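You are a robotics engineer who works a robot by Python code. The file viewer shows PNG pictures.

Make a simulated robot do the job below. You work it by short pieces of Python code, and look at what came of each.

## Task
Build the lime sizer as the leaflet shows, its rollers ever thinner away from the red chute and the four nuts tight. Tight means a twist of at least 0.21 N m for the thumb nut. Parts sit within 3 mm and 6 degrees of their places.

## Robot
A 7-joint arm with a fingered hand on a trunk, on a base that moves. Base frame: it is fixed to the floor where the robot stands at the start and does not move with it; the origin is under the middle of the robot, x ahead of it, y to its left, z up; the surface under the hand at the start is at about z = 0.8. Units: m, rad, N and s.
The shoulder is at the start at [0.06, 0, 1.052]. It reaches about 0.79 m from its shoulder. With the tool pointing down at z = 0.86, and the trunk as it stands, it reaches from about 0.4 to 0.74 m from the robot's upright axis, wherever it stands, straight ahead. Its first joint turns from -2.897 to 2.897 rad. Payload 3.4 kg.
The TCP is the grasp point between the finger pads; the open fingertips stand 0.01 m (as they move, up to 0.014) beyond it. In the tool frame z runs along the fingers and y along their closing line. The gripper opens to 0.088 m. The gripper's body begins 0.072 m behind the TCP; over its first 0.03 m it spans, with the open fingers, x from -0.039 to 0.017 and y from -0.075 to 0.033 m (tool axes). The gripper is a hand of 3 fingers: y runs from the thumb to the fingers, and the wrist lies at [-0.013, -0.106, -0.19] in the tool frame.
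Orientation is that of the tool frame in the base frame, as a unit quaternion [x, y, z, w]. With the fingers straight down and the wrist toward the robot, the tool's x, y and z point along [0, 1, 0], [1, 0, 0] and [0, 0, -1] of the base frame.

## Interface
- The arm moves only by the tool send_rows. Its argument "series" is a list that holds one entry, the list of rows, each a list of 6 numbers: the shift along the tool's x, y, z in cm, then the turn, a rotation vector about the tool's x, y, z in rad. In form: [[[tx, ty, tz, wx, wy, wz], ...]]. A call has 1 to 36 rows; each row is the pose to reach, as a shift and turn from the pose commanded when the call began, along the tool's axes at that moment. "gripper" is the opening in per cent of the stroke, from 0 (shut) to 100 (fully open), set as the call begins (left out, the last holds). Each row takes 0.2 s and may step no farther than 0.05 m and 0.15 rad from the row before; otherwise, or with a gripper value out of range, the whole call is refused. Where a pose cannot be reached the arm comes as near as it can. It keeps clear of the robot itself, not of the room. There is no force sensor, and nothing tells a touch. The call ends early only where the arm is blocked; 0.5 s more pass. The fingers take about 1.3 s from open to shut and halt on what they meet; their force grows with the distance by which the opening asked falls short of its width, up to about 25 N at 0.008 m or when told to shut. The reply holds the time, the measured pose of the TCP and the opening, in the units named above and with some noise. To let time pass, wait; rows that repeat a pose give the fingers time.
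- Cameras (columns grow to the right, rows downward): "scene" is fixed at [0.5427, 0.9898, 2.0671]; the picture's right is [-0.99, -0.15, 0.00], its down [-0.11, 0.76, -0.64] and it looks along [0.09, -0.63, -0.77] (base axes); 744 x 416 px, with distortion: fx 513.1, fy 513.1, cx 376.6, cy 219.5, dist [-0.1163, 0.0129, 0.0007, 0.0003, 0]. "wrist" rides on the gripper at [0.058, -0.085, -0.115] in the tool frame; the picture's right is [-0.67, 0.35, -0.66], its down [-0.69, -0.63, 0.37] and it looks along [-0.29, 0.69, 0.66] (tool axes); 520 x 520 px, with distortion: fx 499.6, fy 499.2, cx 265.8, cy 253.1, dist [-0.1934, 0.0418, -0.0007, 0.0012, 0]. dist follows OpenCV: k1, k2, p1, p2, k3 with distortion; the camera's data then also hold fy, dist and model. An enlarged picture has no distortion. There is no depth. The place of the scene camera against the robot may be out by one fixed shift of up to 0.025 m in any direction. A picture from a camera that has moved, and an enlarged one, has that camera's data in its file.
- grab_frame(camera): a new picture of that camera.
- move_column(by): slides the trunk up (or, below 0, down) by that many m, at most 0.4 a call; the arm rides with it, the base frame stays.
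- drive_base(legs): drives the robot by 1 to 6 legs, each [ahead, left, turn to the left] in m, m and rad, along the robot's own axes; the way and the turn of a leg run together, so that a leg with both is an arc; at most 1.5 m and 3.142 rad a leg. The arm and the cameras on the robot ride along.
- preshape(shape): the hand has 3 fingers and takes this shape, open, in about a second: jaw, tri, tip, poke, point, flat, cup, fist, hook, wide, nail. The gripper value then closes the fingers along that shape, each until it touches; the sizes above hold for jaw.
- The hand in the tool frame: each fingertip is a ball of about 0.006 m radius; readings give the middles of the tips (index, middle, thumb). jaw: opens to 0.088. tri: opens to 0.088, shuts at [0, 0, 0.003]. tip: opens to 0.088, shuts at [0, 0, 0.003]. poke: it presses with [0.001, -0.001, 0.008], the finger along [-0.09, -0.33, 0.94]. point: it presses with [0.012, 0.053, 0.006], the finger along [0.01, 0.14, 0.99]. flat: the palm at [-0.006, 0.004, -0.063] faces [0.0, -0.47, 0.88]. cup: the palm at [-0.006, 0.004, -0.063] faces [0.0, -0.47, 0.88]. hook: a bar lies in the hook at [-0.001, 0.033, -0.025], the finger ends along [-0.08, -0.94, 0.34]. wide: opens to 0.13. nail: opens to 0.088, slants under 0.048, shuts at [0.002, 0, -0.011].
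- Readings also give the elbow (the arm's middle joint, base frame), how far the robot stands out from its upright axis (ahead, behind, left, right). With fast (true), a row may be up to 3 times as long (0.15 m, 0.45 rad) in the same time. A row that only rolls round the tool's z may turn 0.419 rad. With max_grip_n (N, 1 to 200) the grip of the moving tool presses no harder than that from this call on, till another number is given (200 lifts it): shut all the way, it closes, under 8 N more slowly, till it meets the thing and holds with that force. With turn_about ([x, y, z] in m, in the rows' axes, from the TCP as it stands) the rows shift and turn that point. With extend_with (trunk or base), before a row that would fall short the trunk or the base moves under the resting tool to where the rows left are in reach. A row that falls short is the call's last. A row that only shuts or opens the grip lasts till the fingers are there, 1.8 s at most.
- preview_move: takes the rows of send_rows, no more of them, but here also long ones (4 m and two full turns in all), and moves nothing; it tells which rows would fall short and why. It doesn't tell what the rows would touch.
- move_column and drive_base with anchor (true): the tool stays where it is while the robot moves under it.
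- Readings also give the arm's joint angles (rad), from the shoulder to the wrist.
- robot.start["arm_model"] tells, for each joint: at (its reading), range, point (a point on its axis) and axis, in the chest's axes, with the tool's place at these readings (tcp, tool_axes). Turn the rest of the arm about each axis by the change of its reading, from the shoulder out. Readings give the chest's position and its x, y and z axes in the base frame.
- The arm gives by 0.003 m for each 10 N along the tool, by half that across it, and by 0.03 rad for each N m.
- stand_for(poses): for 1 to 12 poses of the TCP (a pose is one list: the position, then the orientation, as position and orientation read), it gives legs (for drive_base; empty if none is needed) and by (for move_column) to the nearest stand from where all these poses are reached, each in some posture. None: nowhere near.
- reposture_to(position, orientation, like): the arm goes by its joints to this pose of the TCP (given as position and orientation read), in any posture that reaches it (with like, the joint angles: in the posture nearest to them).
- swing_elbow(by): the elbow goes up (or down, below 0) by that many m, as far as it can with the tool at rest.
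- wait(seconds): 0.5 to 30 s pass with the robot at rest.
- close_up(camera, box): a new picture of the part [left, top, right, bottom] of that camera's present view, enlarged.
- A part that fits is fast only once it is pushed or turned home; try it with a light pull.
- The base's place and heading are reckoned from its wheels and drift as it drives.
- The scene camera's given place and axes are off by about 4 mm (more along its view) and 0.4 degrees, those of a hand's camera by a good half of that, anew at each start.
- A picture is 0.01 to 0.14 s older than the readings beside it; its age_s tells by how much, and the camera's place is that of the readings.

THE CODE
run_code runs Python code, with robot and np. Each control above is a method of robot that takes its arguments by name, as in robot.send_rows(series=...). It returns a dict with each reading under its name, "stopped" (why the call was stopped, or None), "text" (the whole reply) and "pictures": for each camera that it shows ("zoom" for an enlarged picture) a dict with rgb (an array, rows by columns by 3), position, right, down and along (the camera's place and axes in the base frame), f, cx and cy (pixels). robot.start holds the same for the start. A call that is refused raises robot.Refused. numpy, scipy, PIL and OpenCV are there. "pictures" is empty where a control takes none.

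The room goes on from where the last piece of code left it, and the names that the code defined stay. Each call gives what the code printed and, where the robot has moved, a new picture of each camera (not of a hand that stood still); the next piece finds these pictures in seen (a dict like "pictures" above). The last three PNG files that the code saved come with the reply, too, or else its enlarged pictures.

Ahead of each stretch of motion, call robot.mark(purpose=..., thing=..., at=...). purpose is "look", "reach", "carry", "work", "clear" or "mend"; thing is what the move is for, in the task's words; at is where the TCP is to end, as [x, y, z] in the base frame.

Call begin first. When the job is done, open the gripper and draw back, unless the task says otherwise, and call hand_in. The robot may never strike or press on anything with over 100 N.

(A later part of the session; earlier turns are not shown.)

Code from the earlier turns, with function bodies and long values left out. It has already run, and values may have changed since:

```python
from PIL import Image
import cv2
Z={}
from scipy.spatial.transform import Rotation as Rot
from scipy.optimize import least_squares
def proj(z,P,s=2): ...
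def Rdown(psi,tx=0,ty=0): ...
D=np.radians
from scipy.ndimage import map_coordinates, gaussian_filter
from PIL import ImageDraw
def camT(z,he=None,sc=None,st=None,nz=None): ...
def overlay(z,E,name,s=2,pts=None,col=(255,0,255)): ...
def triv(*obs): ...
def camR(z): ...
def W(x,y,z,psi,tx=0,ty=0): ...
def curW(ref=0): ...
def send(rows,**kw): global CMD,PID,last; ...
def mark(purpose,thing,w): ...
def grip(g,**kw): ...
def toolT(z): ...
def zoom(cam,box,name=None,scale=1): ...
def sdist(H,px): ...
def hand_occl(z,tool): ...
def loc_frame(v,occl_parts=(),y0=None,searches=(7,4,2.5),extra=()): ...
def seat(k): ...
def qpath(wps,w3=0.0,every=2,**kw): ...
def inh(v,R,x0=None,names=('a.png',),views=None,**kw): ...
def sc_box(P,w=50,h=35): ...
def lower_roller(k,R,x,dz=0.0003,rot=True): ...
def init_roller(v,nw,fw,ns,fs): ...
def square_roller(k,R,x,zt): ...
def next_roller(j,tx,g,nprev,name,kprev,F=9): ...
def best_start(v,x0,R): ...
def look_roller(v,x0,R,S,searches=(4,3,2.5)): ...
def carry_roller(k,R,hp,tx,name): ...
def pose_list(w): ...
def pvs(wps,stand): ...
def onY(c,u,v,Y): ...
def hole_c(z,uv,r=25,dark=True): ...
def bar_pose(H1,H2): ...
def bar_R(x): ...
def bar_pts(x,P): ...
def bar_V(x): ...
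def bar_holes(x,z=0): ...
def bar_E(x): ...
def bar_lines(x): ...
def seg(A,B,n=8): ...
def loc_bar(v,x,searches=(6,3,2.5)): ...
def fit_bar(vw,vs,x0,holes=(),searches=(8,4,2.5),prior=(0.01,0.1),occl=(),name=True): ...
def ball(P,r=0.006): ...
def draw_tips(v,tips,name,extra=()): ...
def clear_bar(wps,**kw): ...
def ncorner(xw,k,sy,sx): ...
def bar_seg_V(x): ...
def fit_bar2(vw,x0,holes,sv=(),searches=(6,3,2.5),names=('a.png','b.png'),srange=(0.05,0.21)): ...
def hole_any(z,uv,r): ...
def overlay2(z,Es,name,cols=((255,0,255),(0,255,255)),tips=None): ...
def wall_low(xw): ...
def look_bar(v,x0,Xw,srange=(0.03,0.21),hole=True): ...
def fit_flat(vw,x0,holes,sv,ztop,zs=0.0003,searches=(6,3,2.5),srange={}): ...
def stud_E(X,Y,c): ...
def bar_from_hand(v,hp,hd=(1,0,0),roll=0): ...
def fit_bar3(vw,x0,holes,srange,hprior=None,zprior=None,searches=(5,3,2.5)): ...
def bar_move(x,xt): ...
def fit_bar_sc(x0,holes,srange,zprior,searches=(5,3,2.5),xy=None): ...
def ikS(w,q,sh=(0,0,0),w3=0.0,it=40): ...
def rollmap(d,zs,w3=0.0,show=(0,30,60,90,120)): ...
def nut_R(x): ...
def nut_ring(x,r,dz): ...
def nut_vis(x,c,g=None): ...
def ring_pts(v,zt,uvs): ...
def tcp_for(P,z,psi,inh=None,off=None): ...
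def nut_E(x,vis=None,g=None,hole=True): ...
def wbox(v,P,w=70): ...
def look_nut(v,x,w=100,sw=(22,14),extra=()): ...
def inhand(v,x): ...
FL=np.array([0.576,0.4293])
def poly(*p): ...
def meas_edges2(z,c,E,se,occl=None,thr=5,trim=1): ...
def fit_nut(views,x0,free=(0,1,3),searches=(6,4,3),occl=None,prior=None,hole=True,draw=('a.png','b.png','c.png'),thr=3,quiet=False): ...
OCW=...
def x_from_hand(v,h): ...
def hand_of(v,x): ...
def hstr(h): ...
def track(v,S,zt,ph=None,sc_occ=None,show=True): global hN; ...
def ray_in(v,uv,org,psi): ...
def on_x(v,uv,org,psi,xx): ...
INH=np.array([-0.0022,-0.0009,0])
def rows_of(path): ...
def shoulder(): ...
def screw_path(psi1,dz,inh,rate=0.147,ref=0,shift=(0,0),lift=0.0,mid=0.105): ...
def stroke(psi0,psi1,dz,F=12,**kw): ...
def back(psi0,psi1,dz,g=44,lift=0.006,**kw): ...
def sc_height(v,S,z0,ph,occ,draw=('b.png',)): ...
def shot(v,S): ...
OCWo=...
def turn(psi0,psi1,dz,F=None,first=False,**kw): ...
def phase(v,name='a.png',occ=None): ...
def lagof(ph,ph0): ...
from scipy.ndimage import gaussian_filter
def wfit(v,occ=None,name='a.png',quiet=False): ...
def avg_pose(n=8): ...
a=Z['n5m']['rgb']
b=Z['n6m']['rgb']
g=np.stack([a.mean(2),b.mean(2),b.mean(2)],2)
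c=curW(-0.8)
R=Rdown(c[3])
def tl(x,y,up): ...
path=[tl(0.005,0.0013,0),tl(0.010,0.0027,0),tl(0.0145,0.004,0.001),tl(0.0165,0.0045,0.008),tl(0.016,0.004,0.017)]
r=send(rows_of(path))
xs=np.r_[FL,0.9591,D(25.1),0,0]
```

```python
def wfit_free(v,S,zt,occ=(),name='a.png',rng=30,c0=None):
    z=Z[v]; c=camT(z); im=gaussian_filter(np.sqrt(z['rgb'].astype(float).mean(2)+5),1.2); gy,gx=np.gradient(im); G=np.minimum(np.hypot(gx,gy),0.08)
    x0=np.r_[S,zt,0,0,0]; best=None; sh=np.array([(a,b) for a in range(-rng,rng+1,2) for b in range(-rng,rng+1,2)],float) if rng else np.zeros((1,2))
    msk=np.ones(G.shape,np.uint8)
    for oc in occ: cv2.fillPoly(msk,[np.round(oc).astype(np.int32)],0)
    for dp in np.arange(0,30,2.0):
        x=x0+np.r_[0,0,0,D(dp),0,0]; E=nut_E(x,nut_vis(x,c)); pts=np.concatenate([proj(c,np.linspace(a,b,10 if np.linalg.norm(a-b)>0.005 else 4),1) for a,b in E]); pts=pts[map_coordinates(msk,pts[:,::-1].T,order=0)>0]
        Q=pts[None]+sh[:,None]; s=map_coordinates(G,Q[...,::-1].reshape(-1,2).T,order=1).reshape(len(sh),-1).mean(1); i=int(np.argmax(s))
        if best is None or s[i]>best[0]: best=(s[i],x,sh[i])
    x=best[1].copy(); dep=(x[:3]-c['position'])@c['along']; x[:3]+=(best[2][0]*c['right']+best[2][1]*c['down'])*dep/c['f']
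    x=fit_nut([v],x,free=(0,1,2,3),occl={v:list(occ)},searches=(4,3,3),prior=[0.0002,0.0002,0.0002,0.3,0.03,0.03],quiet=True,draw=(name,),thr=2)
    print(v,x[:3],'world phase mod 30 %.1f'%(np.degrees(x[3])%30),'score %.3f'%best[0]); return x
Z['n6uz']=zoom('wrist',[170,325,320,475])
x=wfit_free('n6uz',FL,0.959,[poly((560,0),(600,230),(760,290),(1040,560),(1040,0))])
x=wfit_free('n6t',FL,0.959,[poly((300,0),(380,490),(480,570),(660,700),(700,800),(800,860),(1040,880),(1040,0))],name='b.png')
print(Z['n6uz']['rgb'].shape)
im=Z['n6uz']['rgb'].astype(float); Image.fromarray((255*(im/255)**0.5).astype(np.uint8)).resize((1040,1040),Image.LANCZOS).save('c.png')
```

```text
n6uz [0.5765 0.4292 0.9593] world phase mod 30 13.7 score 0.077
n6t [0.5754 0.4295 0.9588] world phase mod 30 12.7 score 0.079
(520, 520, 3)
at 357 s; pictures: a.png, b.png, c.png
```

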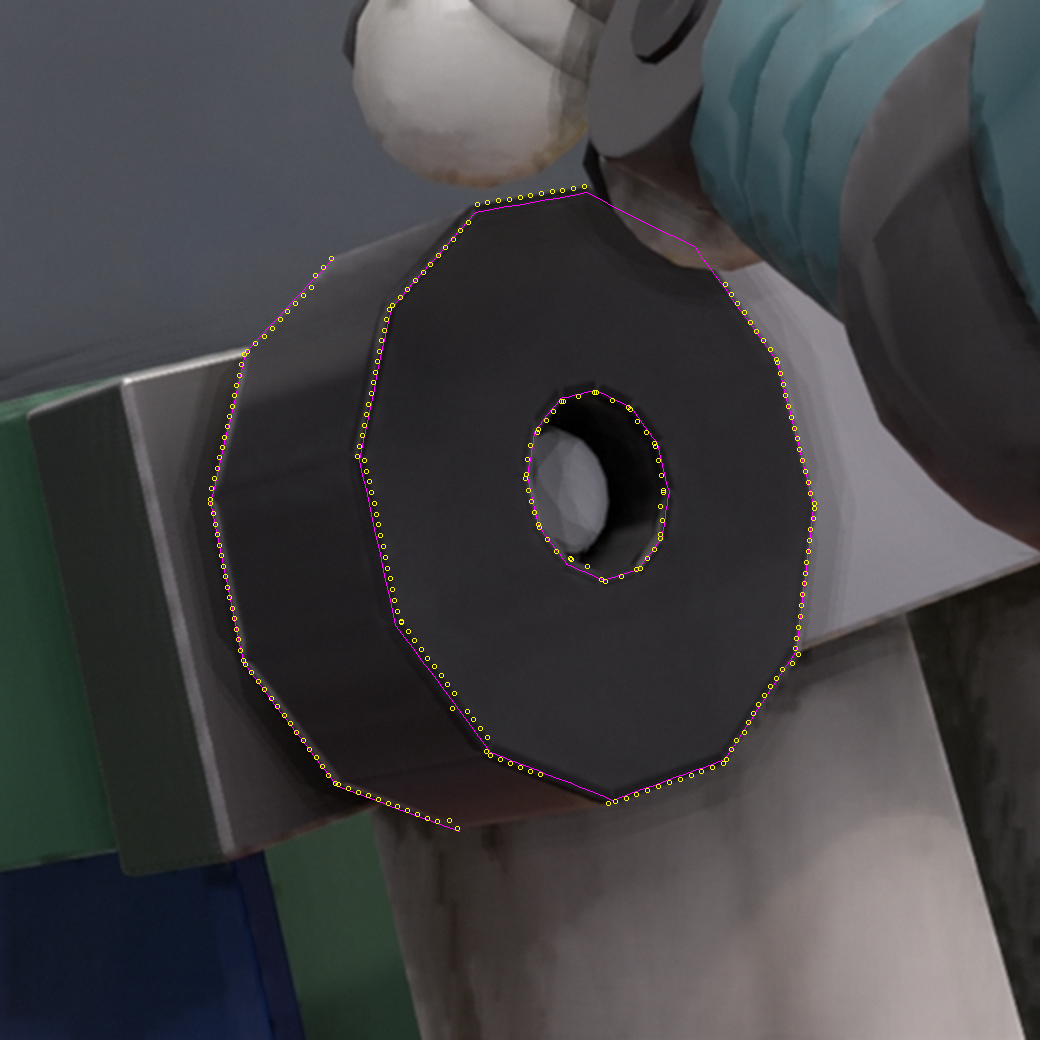

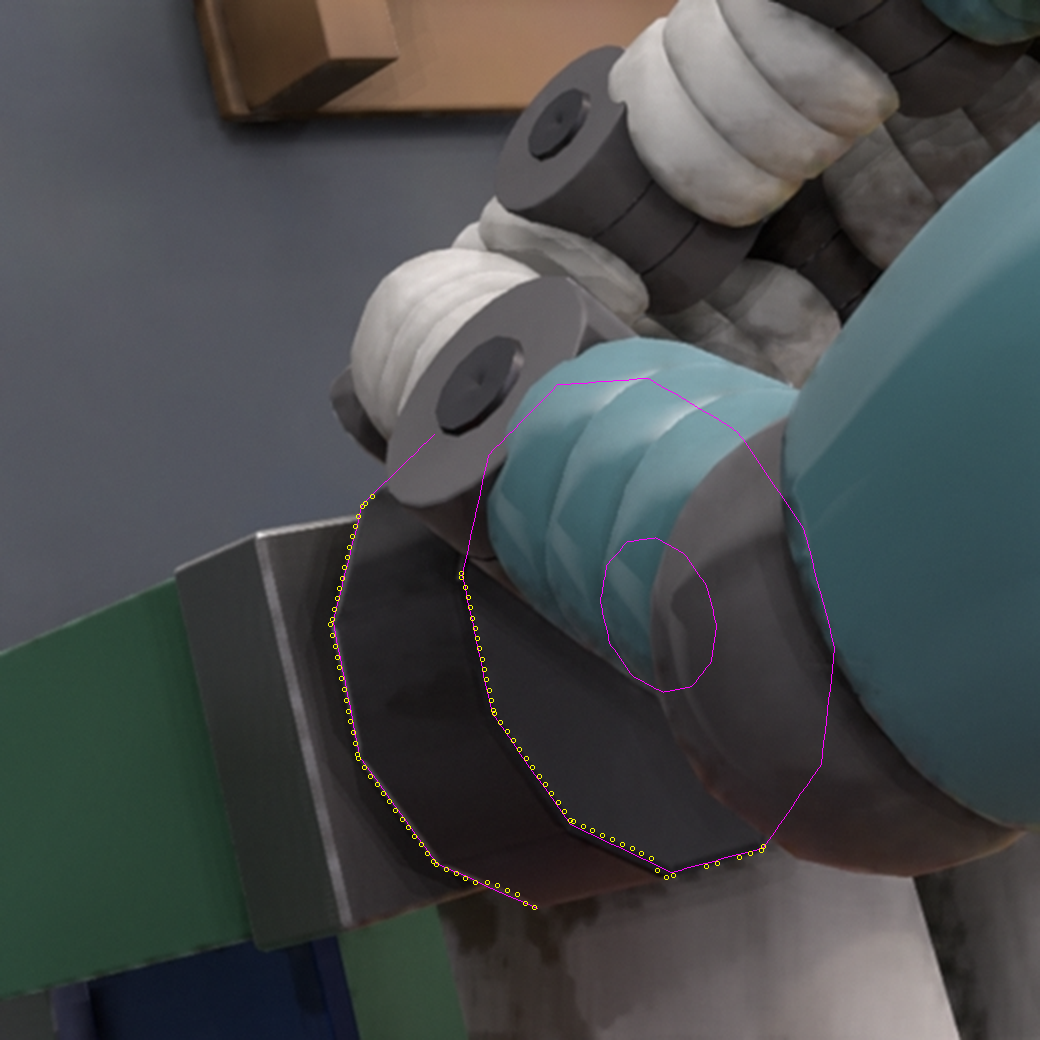

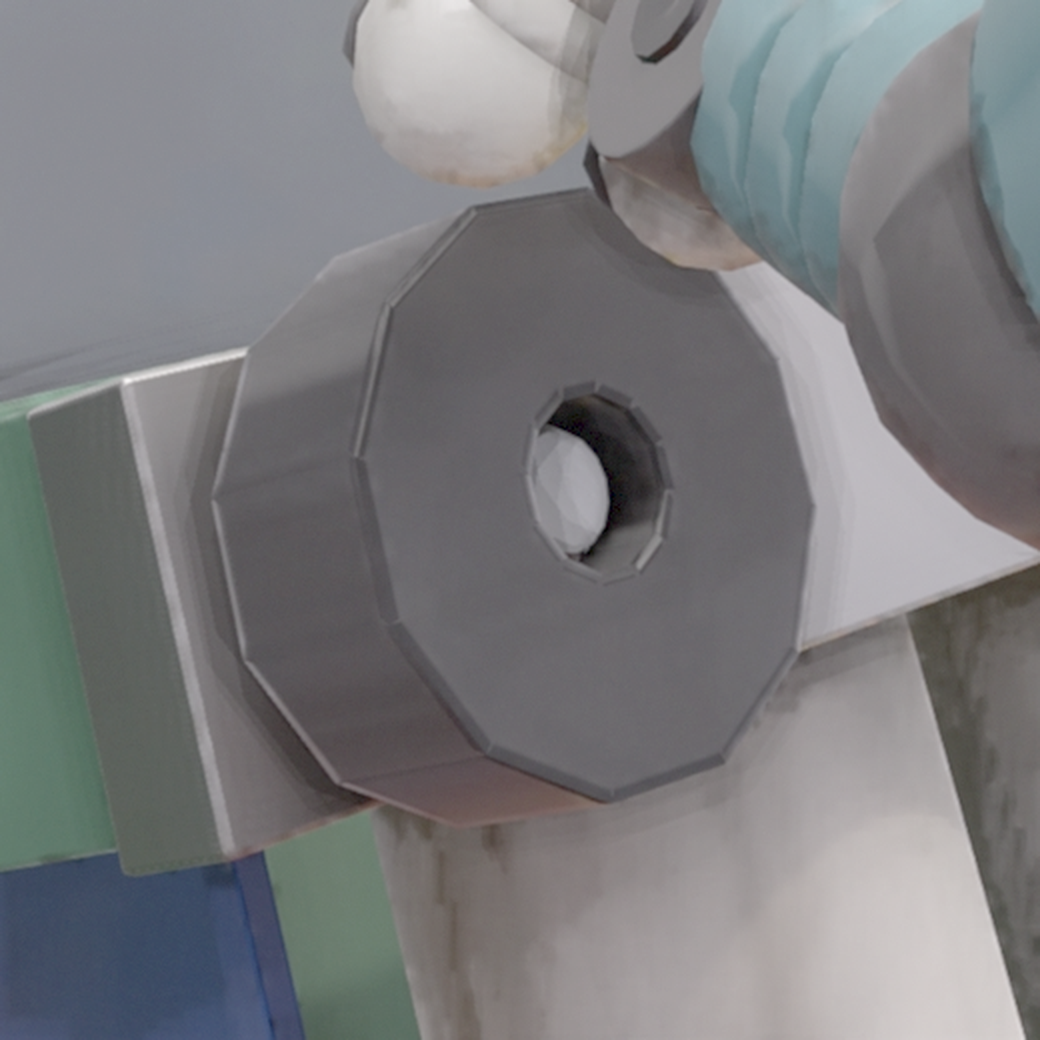

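```python
c=curW(-0.8); AX=np.array([0.5798,0.4291,0])+Rdown(D(-48))@INH; print('axis in cmd terms',AX)
INT=np.array([-0.0005,-0.0009,0])
def at_axis(ax,z,psi,inh): return np.r_[np.r_[ax[:2],z]-Rdown(D(psi))@np.r_[inh[:2],0],D(psi),0,0]
g=at_axis(AX,0.9528,-31.5,INT)
path=[c+(g-c)*[.1,.1,0,.15,0,0]+W(0,0,0.003,0),c+(g-c)*[.45,.45,0,.45,0,0]+W(0,0,0.005,0),c+(g-c)*[.8,.8,0,.75,0,0]+W(0,0,0.005,0),g+W(0,0,0.019,0),g+W(0,0,0.014,0),g+W(0,0,0.008,0),g+W(0,0,0.003,0),g]
mark('reach','first thumb nut',g)
r=send(rows_of(path),gripper=44)
shot('n7a',FL); Z['n7af']=zoom('wrist',[0,0,520,520])
x=wfit_free('n7a',FL,0.959,OCWo); print(hstr(hand_of('n7a',x)))
```

```text
axis in cmd terms [0.5776 0.4283 0.    ]
t 359.3 stopped None meas [0.5787 0.4294 0.9544] [-31.35   0.     0.  ] cmd [0.5786 0.4283 0.9528] [-31.5   0.    0. ] gap 0.0389 q [-0.688, 0.257, -0.937, 1.878, -0.044, 0.503, 0.417] trunk 0.115
cam in tool [ 0.0577 -0.0851 -0.1132] [-0.0012  0.002  -0.0015]
n7a [0.577  0.4278 0.9584] world phase mod 30 14.0 score 0.078
in hand [-1.1 -1.7 -5.6] axis [-0.2  0. ] phase 44.6
at 359 s; pictures: scene, wrist, a.png
```

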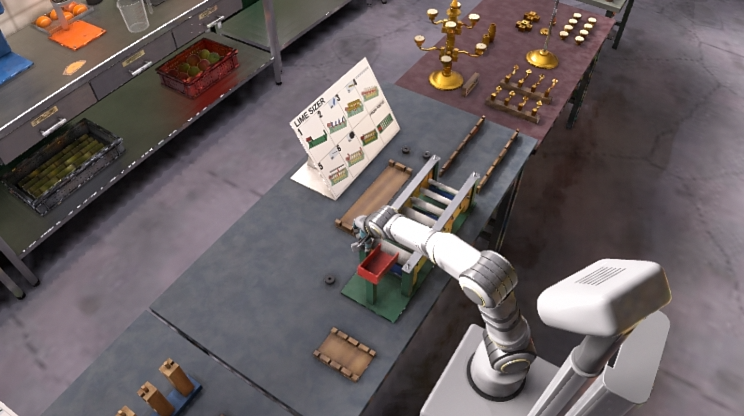

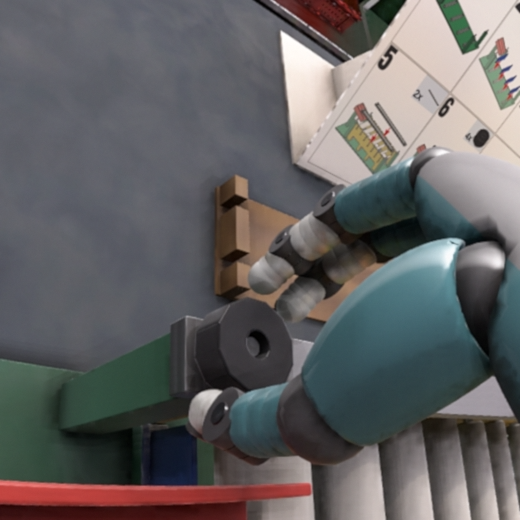

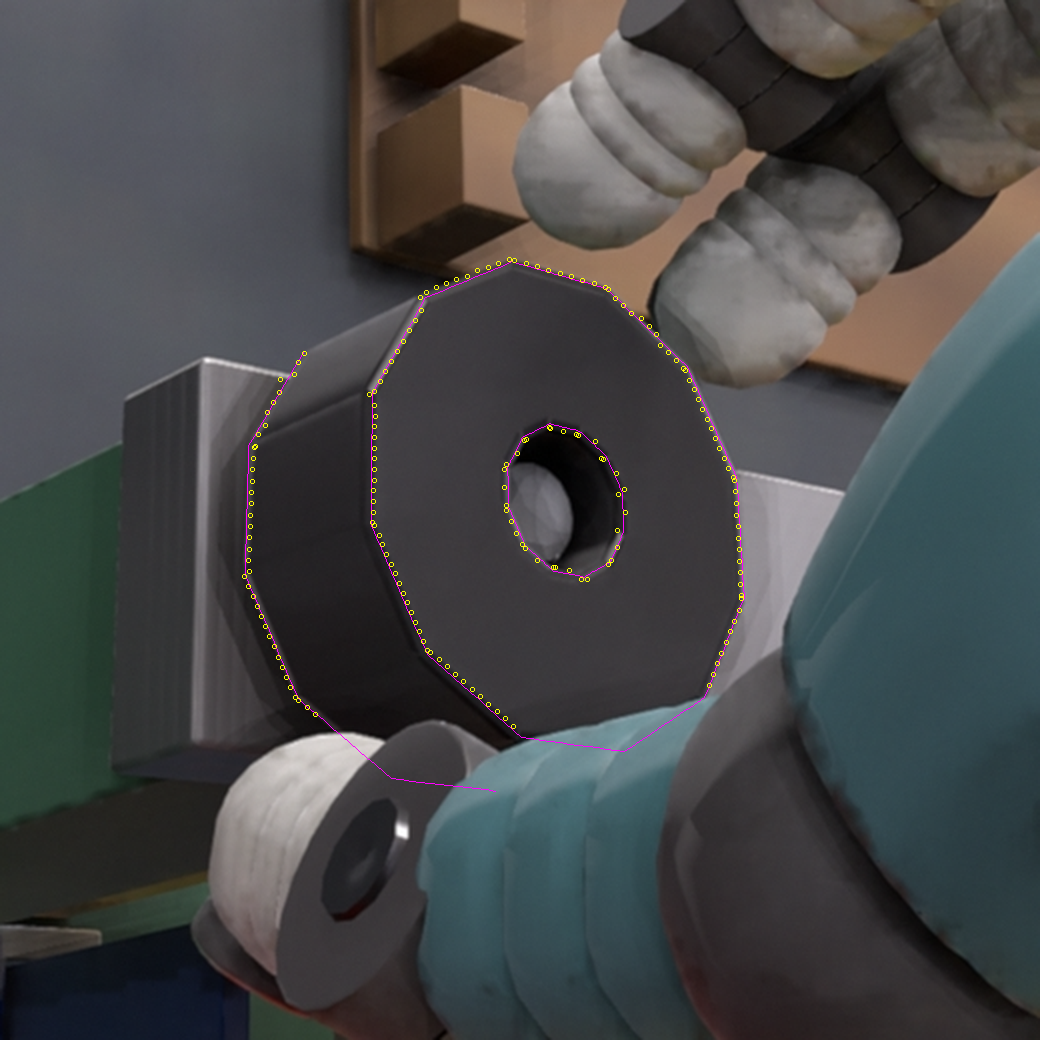

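```python
mark('work','first thumb nut',curW(-0.6))
r=grip(0,max_grip_n=20); print(r['fingertips']); shot('n7c',FL); Z['n7cf']=zoom('wrist',[0,0,520,520])
path=[at_axis(AX,0.9528,p_,INT) for p_ in (-34.5,-38.5,-42.5,-45.5)]
r=send(rows_of(path)); print(r['fingertips']); shot('n7t',FL); Z['n7tf']=zoom('wrist',[0,0,520,520])
for v,nm in (('n7c','b.png'),('n7t','a.png')): x=wfit_free(v,FL,0.959,OCW,name=nm); print(hstr(hand_of(v,x)))
```

```text
t 361.0 stopped None meas [0.5774 0.4299 0.9533] [-31.21   0.14  -0.08] cmd [0.5786 0.4283 0.9528] [-31.5   0.    0. ] gap 0.0222 q [-0.688, 0.257, -0.937, 1.88, -0.044, 0.503, 0.415] trunk 0.115
[[0.0061, 0.0156, 0.0027], [-0.0102, 0.0155, 0.0036], [-0.001, -0.0176, 0.0023]]
cam in tool [ 0.0581 -0.0844 -0.1141] [-0.0008  0.003   0.0011]
t 362.4 stopped None meas [0.5786 0.4306 0.9538] [-45.01  -0.04   0.23] cmd [0.5786 0.428  0.9528] [-45.5   0.    0. ] gap 0.0193 q [-0.824, 0.365, -1.066, 1.829, -0.108, 0.602, 0.74] trunk 0.115
[[0.0072, 0.0159, 0.0036], [-0.0091, 0.0158, 0.0031], [-0.0042, -0.0187, 0.0023]]
cam in tool [ 0.0576 -0.0847 -0.1148] [ 0.0009  0.0015 -0.0035]
n7c [0.5768 0.4277 0.9582] world phase mod 30 12.3 score 0.078
in hand [-1.4 -1.2 -5.6] axis [-0.2 -0. ] phase 46.4
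n7t [0.576  0.4278 0.9594] world phase mod 30 12.3 score 0.078
in hand [-2.7 -1.6 -5.5] axis [0.1 0.1] phase 32.9
at 362 s; pictures: scene, wrist, b.png, a.png
```

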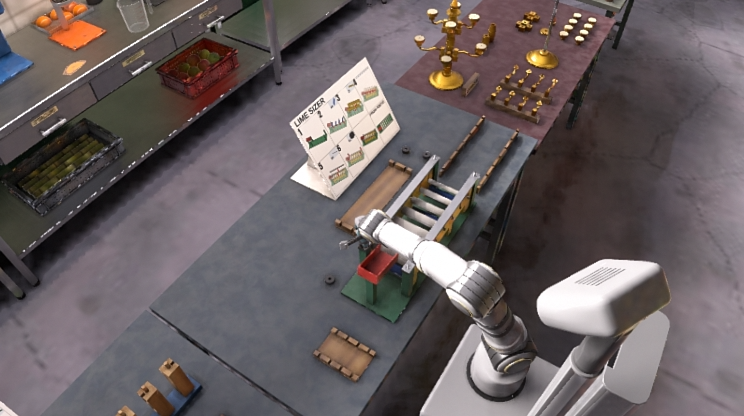

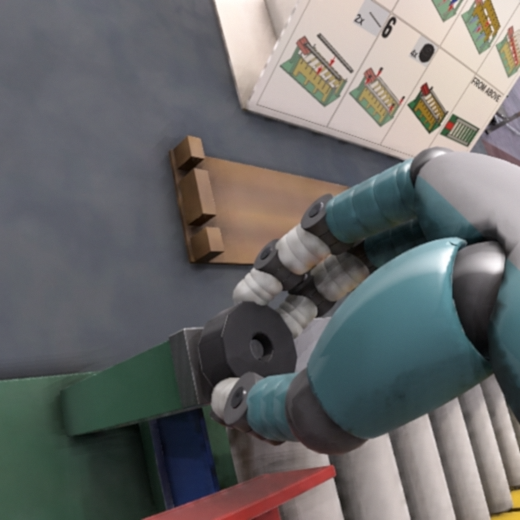

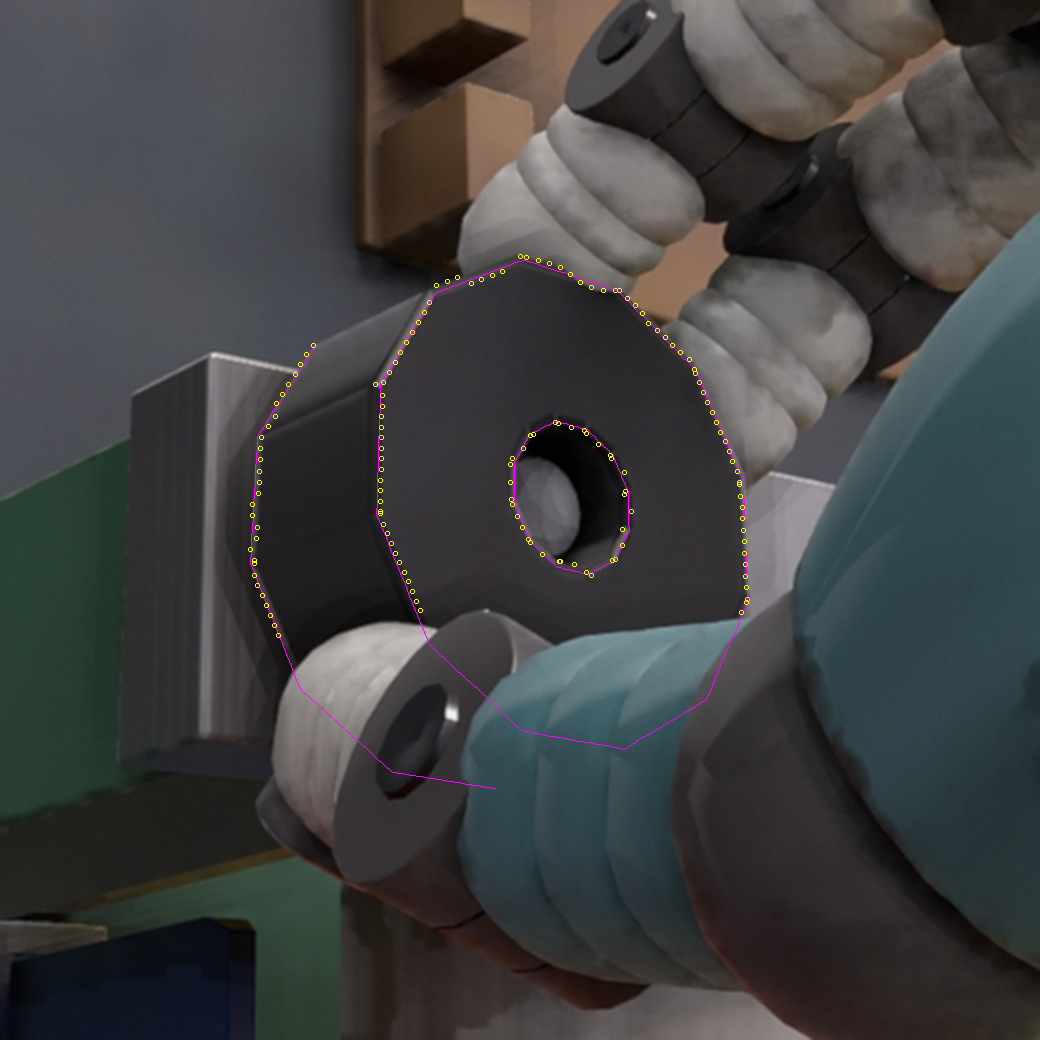

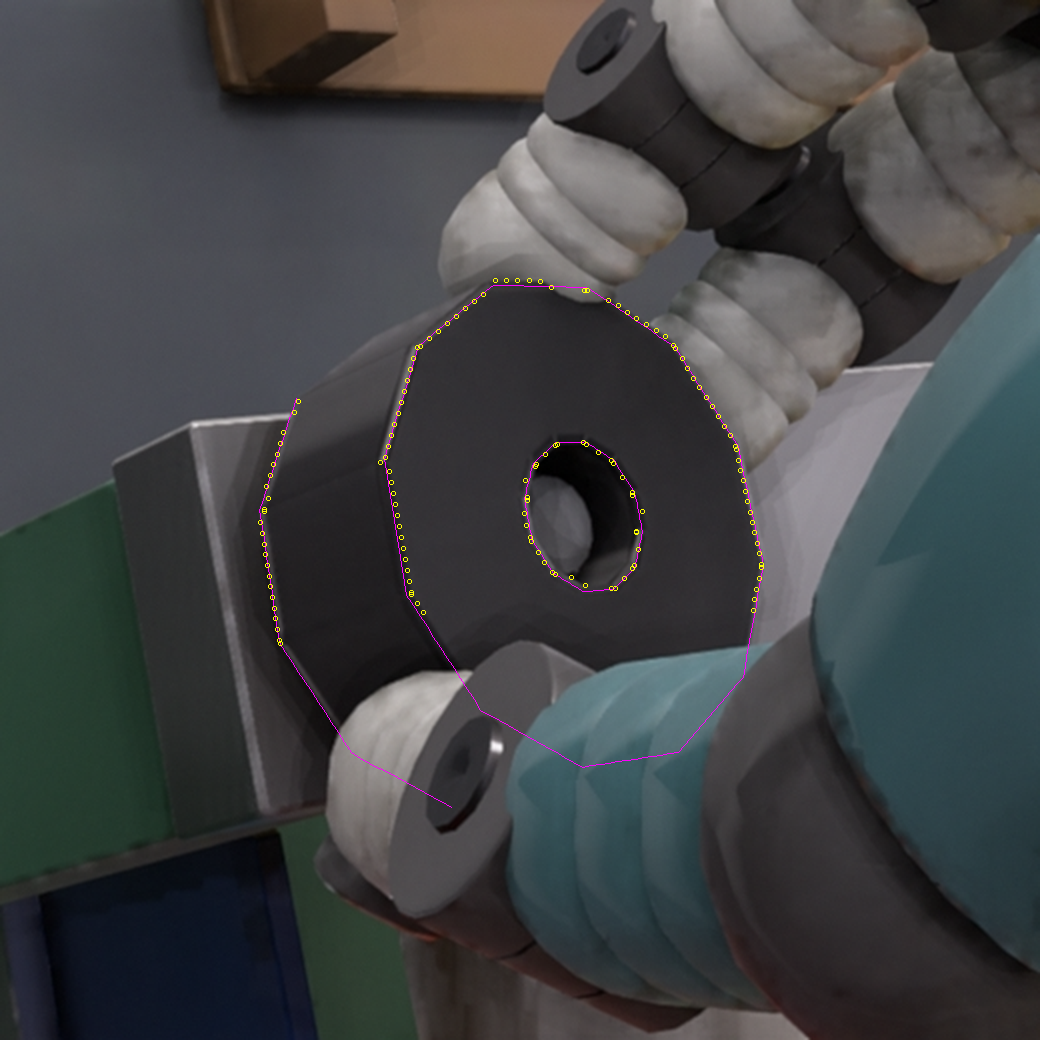

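```python
def handmask(z):
    m=np.full((520,520),255,np.uint8)
    cv2.fillPoly(m,[np.array([(520,140),(420,135),(300,195),(225,265),(190,320),(180,400),(185,445),(260,480),(370,470),(490,395),(520,440)],np.int32)],0); return m
def nrm(z,uv): return np.c_[(uv[:,0]-z['cx'])/z['f'],(uv[:,1]-z['cy'])/z['f'],np.ones(len(uv))]
def gray(z): 
    g=np.sqrt(z['rgb'].astype(np.float32).mean(2)); g=g-cv2.GaussianBlur(g,(0,0),12); return np.clip(128+g*30,0,255).astype(np.uint8)
def matches(va,vb,rot_pred=None,zpl=0.83):
    a,b=Z[va],Z[vb]; ca,cb=camT(a),camT(b); ga,gb=gray(a),gray(b)
    sift=cv2.SIFT_create(contrastThreshold=0.015); ka,da=sift.detectAndCompute(ga,handmask(a)); kb,db=sift.detectAndCompute(gb,handmask(b))
    M=[m for m,n in cv2.BFMatcher().knnMatch(da,db,k=2) if m.distance<0.7*n.distance]
    return np.array([ka[m.queryIdx].pt for m in M]),np.array([kb[m.trainIdx].pt for m in M])
def relpose(va,vb,pa,pb,piv=None):
    """correction of camera b (small turn about the TCP and shift, table axes) that fits the matches; a is held as it is"""
    a,b=Z[va],Z[vb]; ca,cb=camT(a),camT(b); Ra,Rb=camR(ca),camR(cb); tb=toolT(b)[0]; A=nrm(a,pa)@Ra.T; B0=nrm(b,pb)@Rb.T
    def f(y):
        Rn=Rot.from_rotvec(y[3:]).as_matrix(); B=B0@Rn.T; t=tb+Rn@(cb['position']-tb)+y[:3]-ca['position']; n=np.cross(t,A); n/=np.linalg.norm(n,axis=1)[:,None]
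        return np.r_[(n*B).sum(1)/np.linalg.norm(B,axis=1)*a['f']/0.3,y[:3]/0.001,y[3:]/0.01]
    s=least_squares(f,np.zeros(6),x_scale=1e-3,loss='cauchy'); sd=np.sqrt(np.diag(np.linalg.inv(s.jac.T@s.jac)))
    Rn=Rot.from_rotvec(s.x[3:]).as_matrix(); Rrel=Rn@toolT(b)[1]@toolT(a)[1].T
    print(len(pa),'matches, inliers',int((np.abs(s.fun[:-6])<2).sum()),'rot',np.degrees(Rot.from_matrix(Rrel).as_rotvec()).round(3),'sd',np.degrees(sd[3:]).round(3),'shift',(tb+s.x[:3]-toolT(a)[0]).round(4),sd[:3].round(4))
pa,pb=matches('n7cf','n7tf'); relpose('n7cf','n7tf',pa,pb)
im=Image.fromarray(Z['n7cf']['rgb']).resize((1040,1040)); d=ImageDraw.Draw(im)
for p_,q_ in zip(pa,pb): d.line([tuple(p_*2),tuple(q_*2)],fill=(255,255,0))
im.save('a.png')
```

```text
96 matches, inliers 79 rot [  0.095  -0.059 -13.52 ] sd [0.108 0.17  0.173] shift [0.0003 0.0007 0.0019] [0.001  0.0005 0.0005]
at 362 s; pictures: a.png
```

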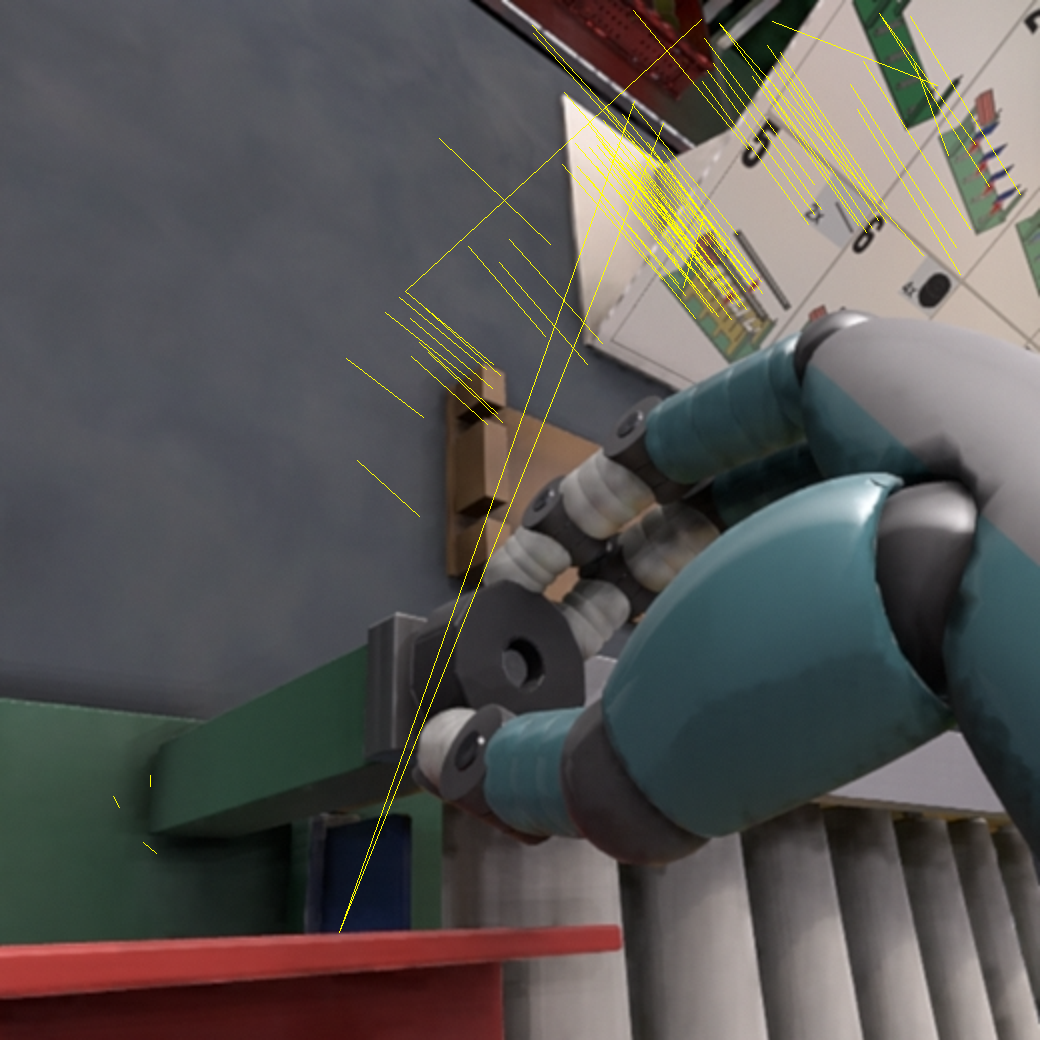

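```python
FARB=[400,10,520,130]
Z['n7tz']=zoom('wrist',FARB)
mark('clear','first thumb nut',curW(-0.8))
r=grip(44); shot('n7r',FL); Z['n7rf']=zoom('wrist',[0,0,520,520]); Z['n7rz']=zoom('wrist',FARB)
x=wfit_free('n7r',FL,0.959,OCWo); print(hstr(hand_of('n7r',x)))
Image.fromarray(np.concatenate([Z['n7tz']['rgb'],Z['n7rz']['rgb']],1)).save('b.png')
a=Z['n7tf']['rgb']; b=Z['n7rf']['rgb']
g=np.stack([a.mean(2),b.mean(2),b.mean(2)],2); Image.fromarray((255*(g/255)**0.7).astype(np.uint8)).resize((1040,1040),Image.LANCZOS).save('c.png')
```

```text
t 364.0 stopped None meas [0.5783 0.4285 0.9533] [-45.25   0.09   0.13] cmd [0.5786 0.428  0.9528] [-45.5   0.    0. ] gap 0.0384 q [-0.826, 0.365, -1.07, 1.833, -0.11, 0.602, 0.742] trunk 0.115
cam in tool [ 0.0579 -0.0854 -0.114 ] [ 0.0034  0.0012 -0.0021]
n7r [0.577  0.4285 0.9587] world phase mod 30 13.3 score 0.078
in hand [-0.5 -2.2 -6.1] axis [0.1 0. ] phase 31.6
at 364 s; pictures: scene, wrist, a.png, b.png, c.png
```

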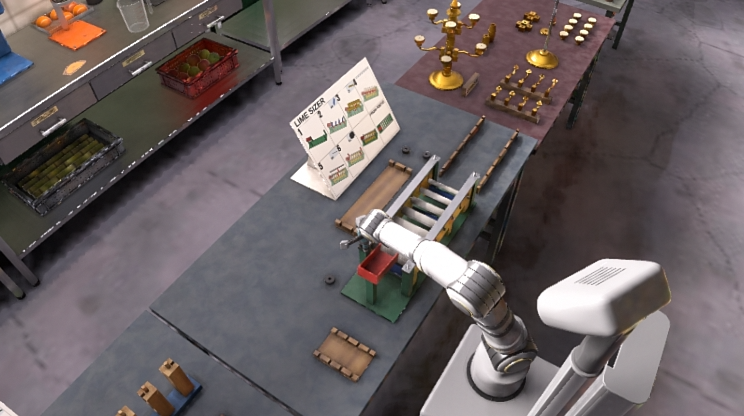

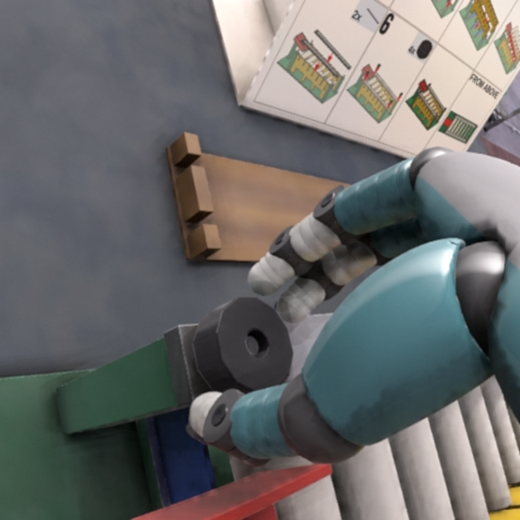

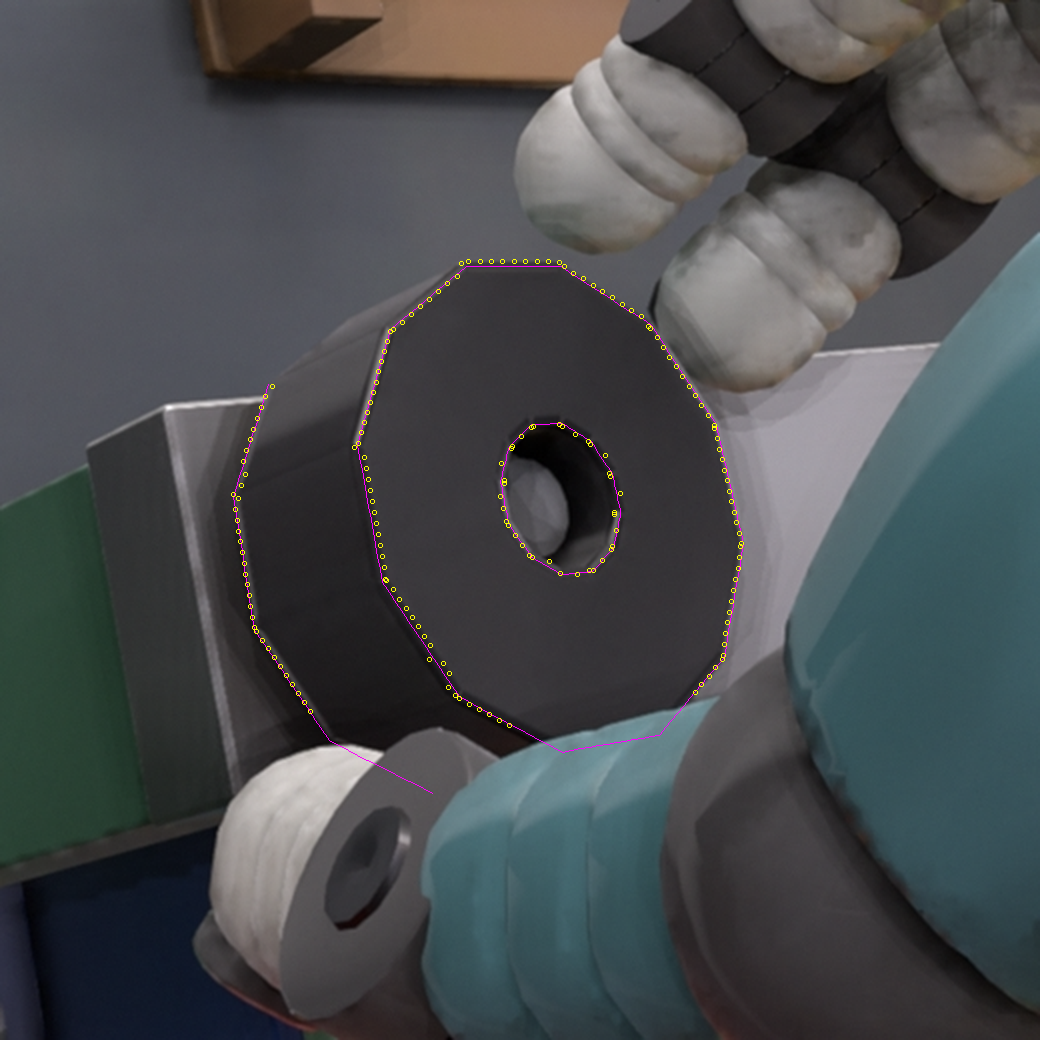

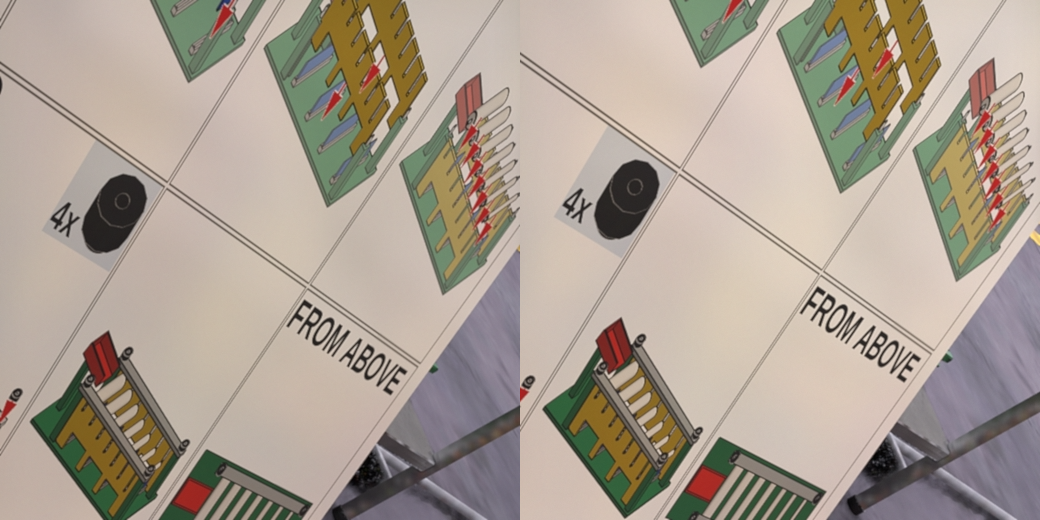

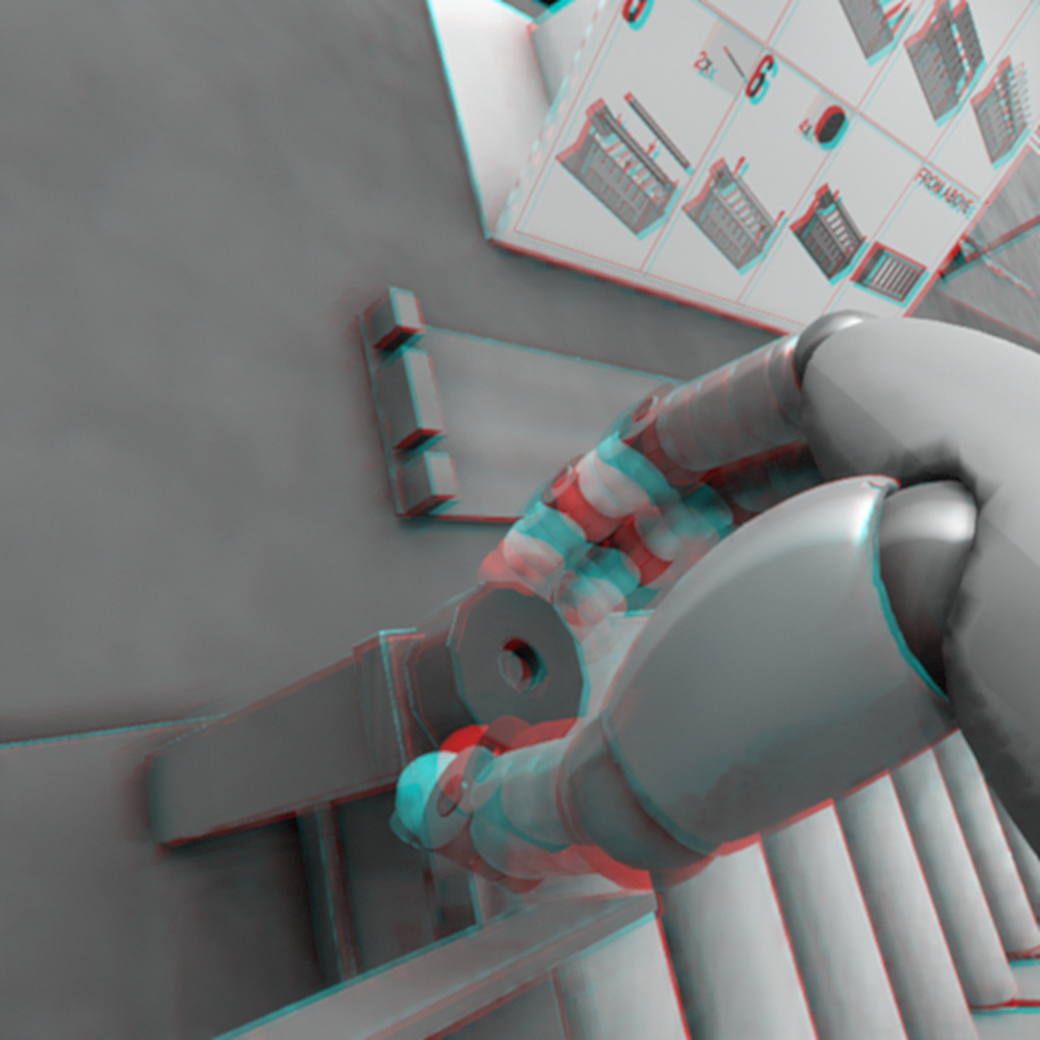

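```python
pa,pb=matches('n7af','n7rf'); T3=np.array([triv(('n7af',p_*2+0.5),('n7rf',q_*2+0.5))[0] for p_,q_ in zip(pa,pb)])
L=T3[(T3[:,2]>0.84)&(T3[:,0]>0.78)&(T3[:,0]<1.0)&(T3[:,1]<0.24)]
s=least_squares(lambda y:(y[0]+y[1]*(L[:,2]-0.805)-L[:,0])/0.004,[0.81,0.4],loss='cauchy'); LEAF=s.x; print(len(L),LEAF)
BX=[((0.355,-0.45,0.77),(1.0,0.92,0.805)),((0.355,0.92,0.77),(1.0,2.2,0.805)),((0.355,-1.6,0.77),(1.0,-0.45,0.805)),((-9,-9,-1),(9,9,0)),
    ((0.40,0.0,0.8),(0.612,0.53,0.815)),((0.476,0.41,0.925),(0.536,0.52,0.955)),((0.44,0.05,0.89),(0.572,0.41,0.912))]
for X in (0.436,0.576):
    BX+=[((X-0.012,0.01,0.932),(X+0.012,0.443,0.942)),((X-0.003,0.03,0.84),(X+0.003,0.42,0.932))]+[((X-0.011,Y-0.011,0.81),(X+0.011,Y+0.011,0.932)) for Y in (0.0236,0.4293)]
def cast(o,d,extra=()):
    t=np.full(len(d),3.0)
    for lo,hi in BX+list(extra):
        with np.errstate(divide='ignore',invalid='ignore'): a=(np.array(lo)-o)/d; b=(np.array(hi)-o)/d
        tn=np.minimum(a,b).max(1); tf=np.maximum(a,b).min(1); k=(tn<tf)&(tn>0.03); t[k]=np.minimum(t[k],tn[k])
    tl_=(LEAF[0]+LEAF[1]*(o[2]-0.805)-o[0])/(d[:,0]-LEAF[1]*d[:,2]); P=o+d*tl_[:,None]; k=(tl_>0)&(P[:,1]>-0.16)&(P[:,1]<0.245)&(P[:,2]>0.805)&(P[:,2]<1.06); t[k]=np.minimum(t[k],tl_[k])
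    return o+d*t[:,None]
def springback(va,vb,S,za=None,zb=None,name='a.png'):
    """va: free, vb: loaded (same command).  Gives the hand's deflection under load and the torque on the nut."""
    ex=[((S[0]-0.013,S[1]-0.013,0.945),(S[0]+0.013,S[1]+0.013,0.959))]; obs=[]; p,R=toolT(Z[va])
    for ka,kb in ((va,vb),)+(((za,zb),) if za else ()):
        a,b=Z[ka],Z[kb]; c=camT(a); ga,gb=gray(a),gray(b); m=handmask(a) if ka==va else np.full((520,520),255,np.uint8)
        if ka!=va:
            m[:]=0; cv2.fillPoly(m,[np.array([(30,130),(140,130),(140,330),(100,440),(30,440)],np.int32),np.array([(225,195),(335,195),(335,305),(225,305)],np.int32)],255)
        pts=cv2.goodFeaturesToTrack(ga,300 if ka==va else 14,0.02,7,mask=m); q,st,err=cv2.calcOpticalFlowPyrLK(ga,gb,pts,None,winSize=(15,15) if ka==va else (25,25),maxLevel=2 if ka==va else 3)
        bk,_,_=cv2.calcOpticalFlowPyrLK(gb,ga,q,None,winSize=(15,15) if ka==va else (25,25),maxLevel=2 if ka==va else 3); k=(st[:,0]==1)&(np.linalg.norm(bk-pts,axis=2)[:,0]<0.3)
        u0,u1=pts[k,0],q[k,0]; obs.append((c,cast(c['position'],nrm(a,u0)@camR(c).T,ex),u0,u1))
    def f(y):
        Rn=Rot.from_rotvec(y[3:]).as_matrix(); o=[]
        for c,P,u0,u1 in obs: o.append(((proj(c,(P-p-y[:3])@Rn+p,1)-proj(c,P,1))-(u1-u0)).ravel()/0.25)
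        return np.concatenate(o)
    s=least_squares(f,np.zeros(6),x_scale=1e-3,loss='soft_l1'); s=least_squares(f,s.x,x_scale=1e-3,loss='cauchy'); sd=np.sqrt(np.diag(np.linalg.inv(s.jac.T@s.jac))); y=s.x
    F=y[:3]/np.array([0.00015,0.00015,0.0003]); r_=np.r_[S,0]-p; T=y[5]/0.03-(r_[0]*F[1]-r_[1]*F[0])
    print('shift (tool, mm)',(R.T@y[:3]*1000).round(2),'turn (deg)',np.degrees(y[3:]).round(3),'sd',np.degrees(sd[5]).round(3),'n',[len(o[1]) for o in obs],'inl %.2f'%np.mean(np.abs(s.fun)<2),'F',F.round(1),'torque on nut %.3f N m'%T)
    c,P,u0,u1=obs[0]; e=np.linalg.norm(s.fun[:2*len(P)].reshape(-1,2),axis=1); im=Image.fromarray(Z[va]['rgb']).resize((1040,1040)); d=ImageDraw.Draw(im)
    for a_,b_,e_ in zip(u0,u1,e): d.line([tuple(a_*2),tuple((a_+(b_-a_)*3)*2)],fill=(0,255,0) if e_<2.5 else (255,0,0))
    im.save(name); return T
springback('n7rf','n7tf',FL,'n7r','n7t'); springback('n7af','n7cf',FL,'n7a','n7c',name='b.png')
```

```text
46 [0.8495 0.6883]
shift (tool, mm) [ 2.16 -0.58 -0.46] turn (deg) [ 0.037 -0.08   0.312] sd 0.005 n [180, 10] inl 0.88 F [ 7.5 12.9  1.5] torque on nut 0.235 N m
shift (tool, mm) [ 0.22 -0.6   0.01] turn (deg) [0.038 0.049 0.041] sd 0.005 n [131, 13] inl 0.86 F [-2.7  3.4 -0. ] torque on nut 0.030 N m
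at 364 s; pictures: a.png, b.png
```

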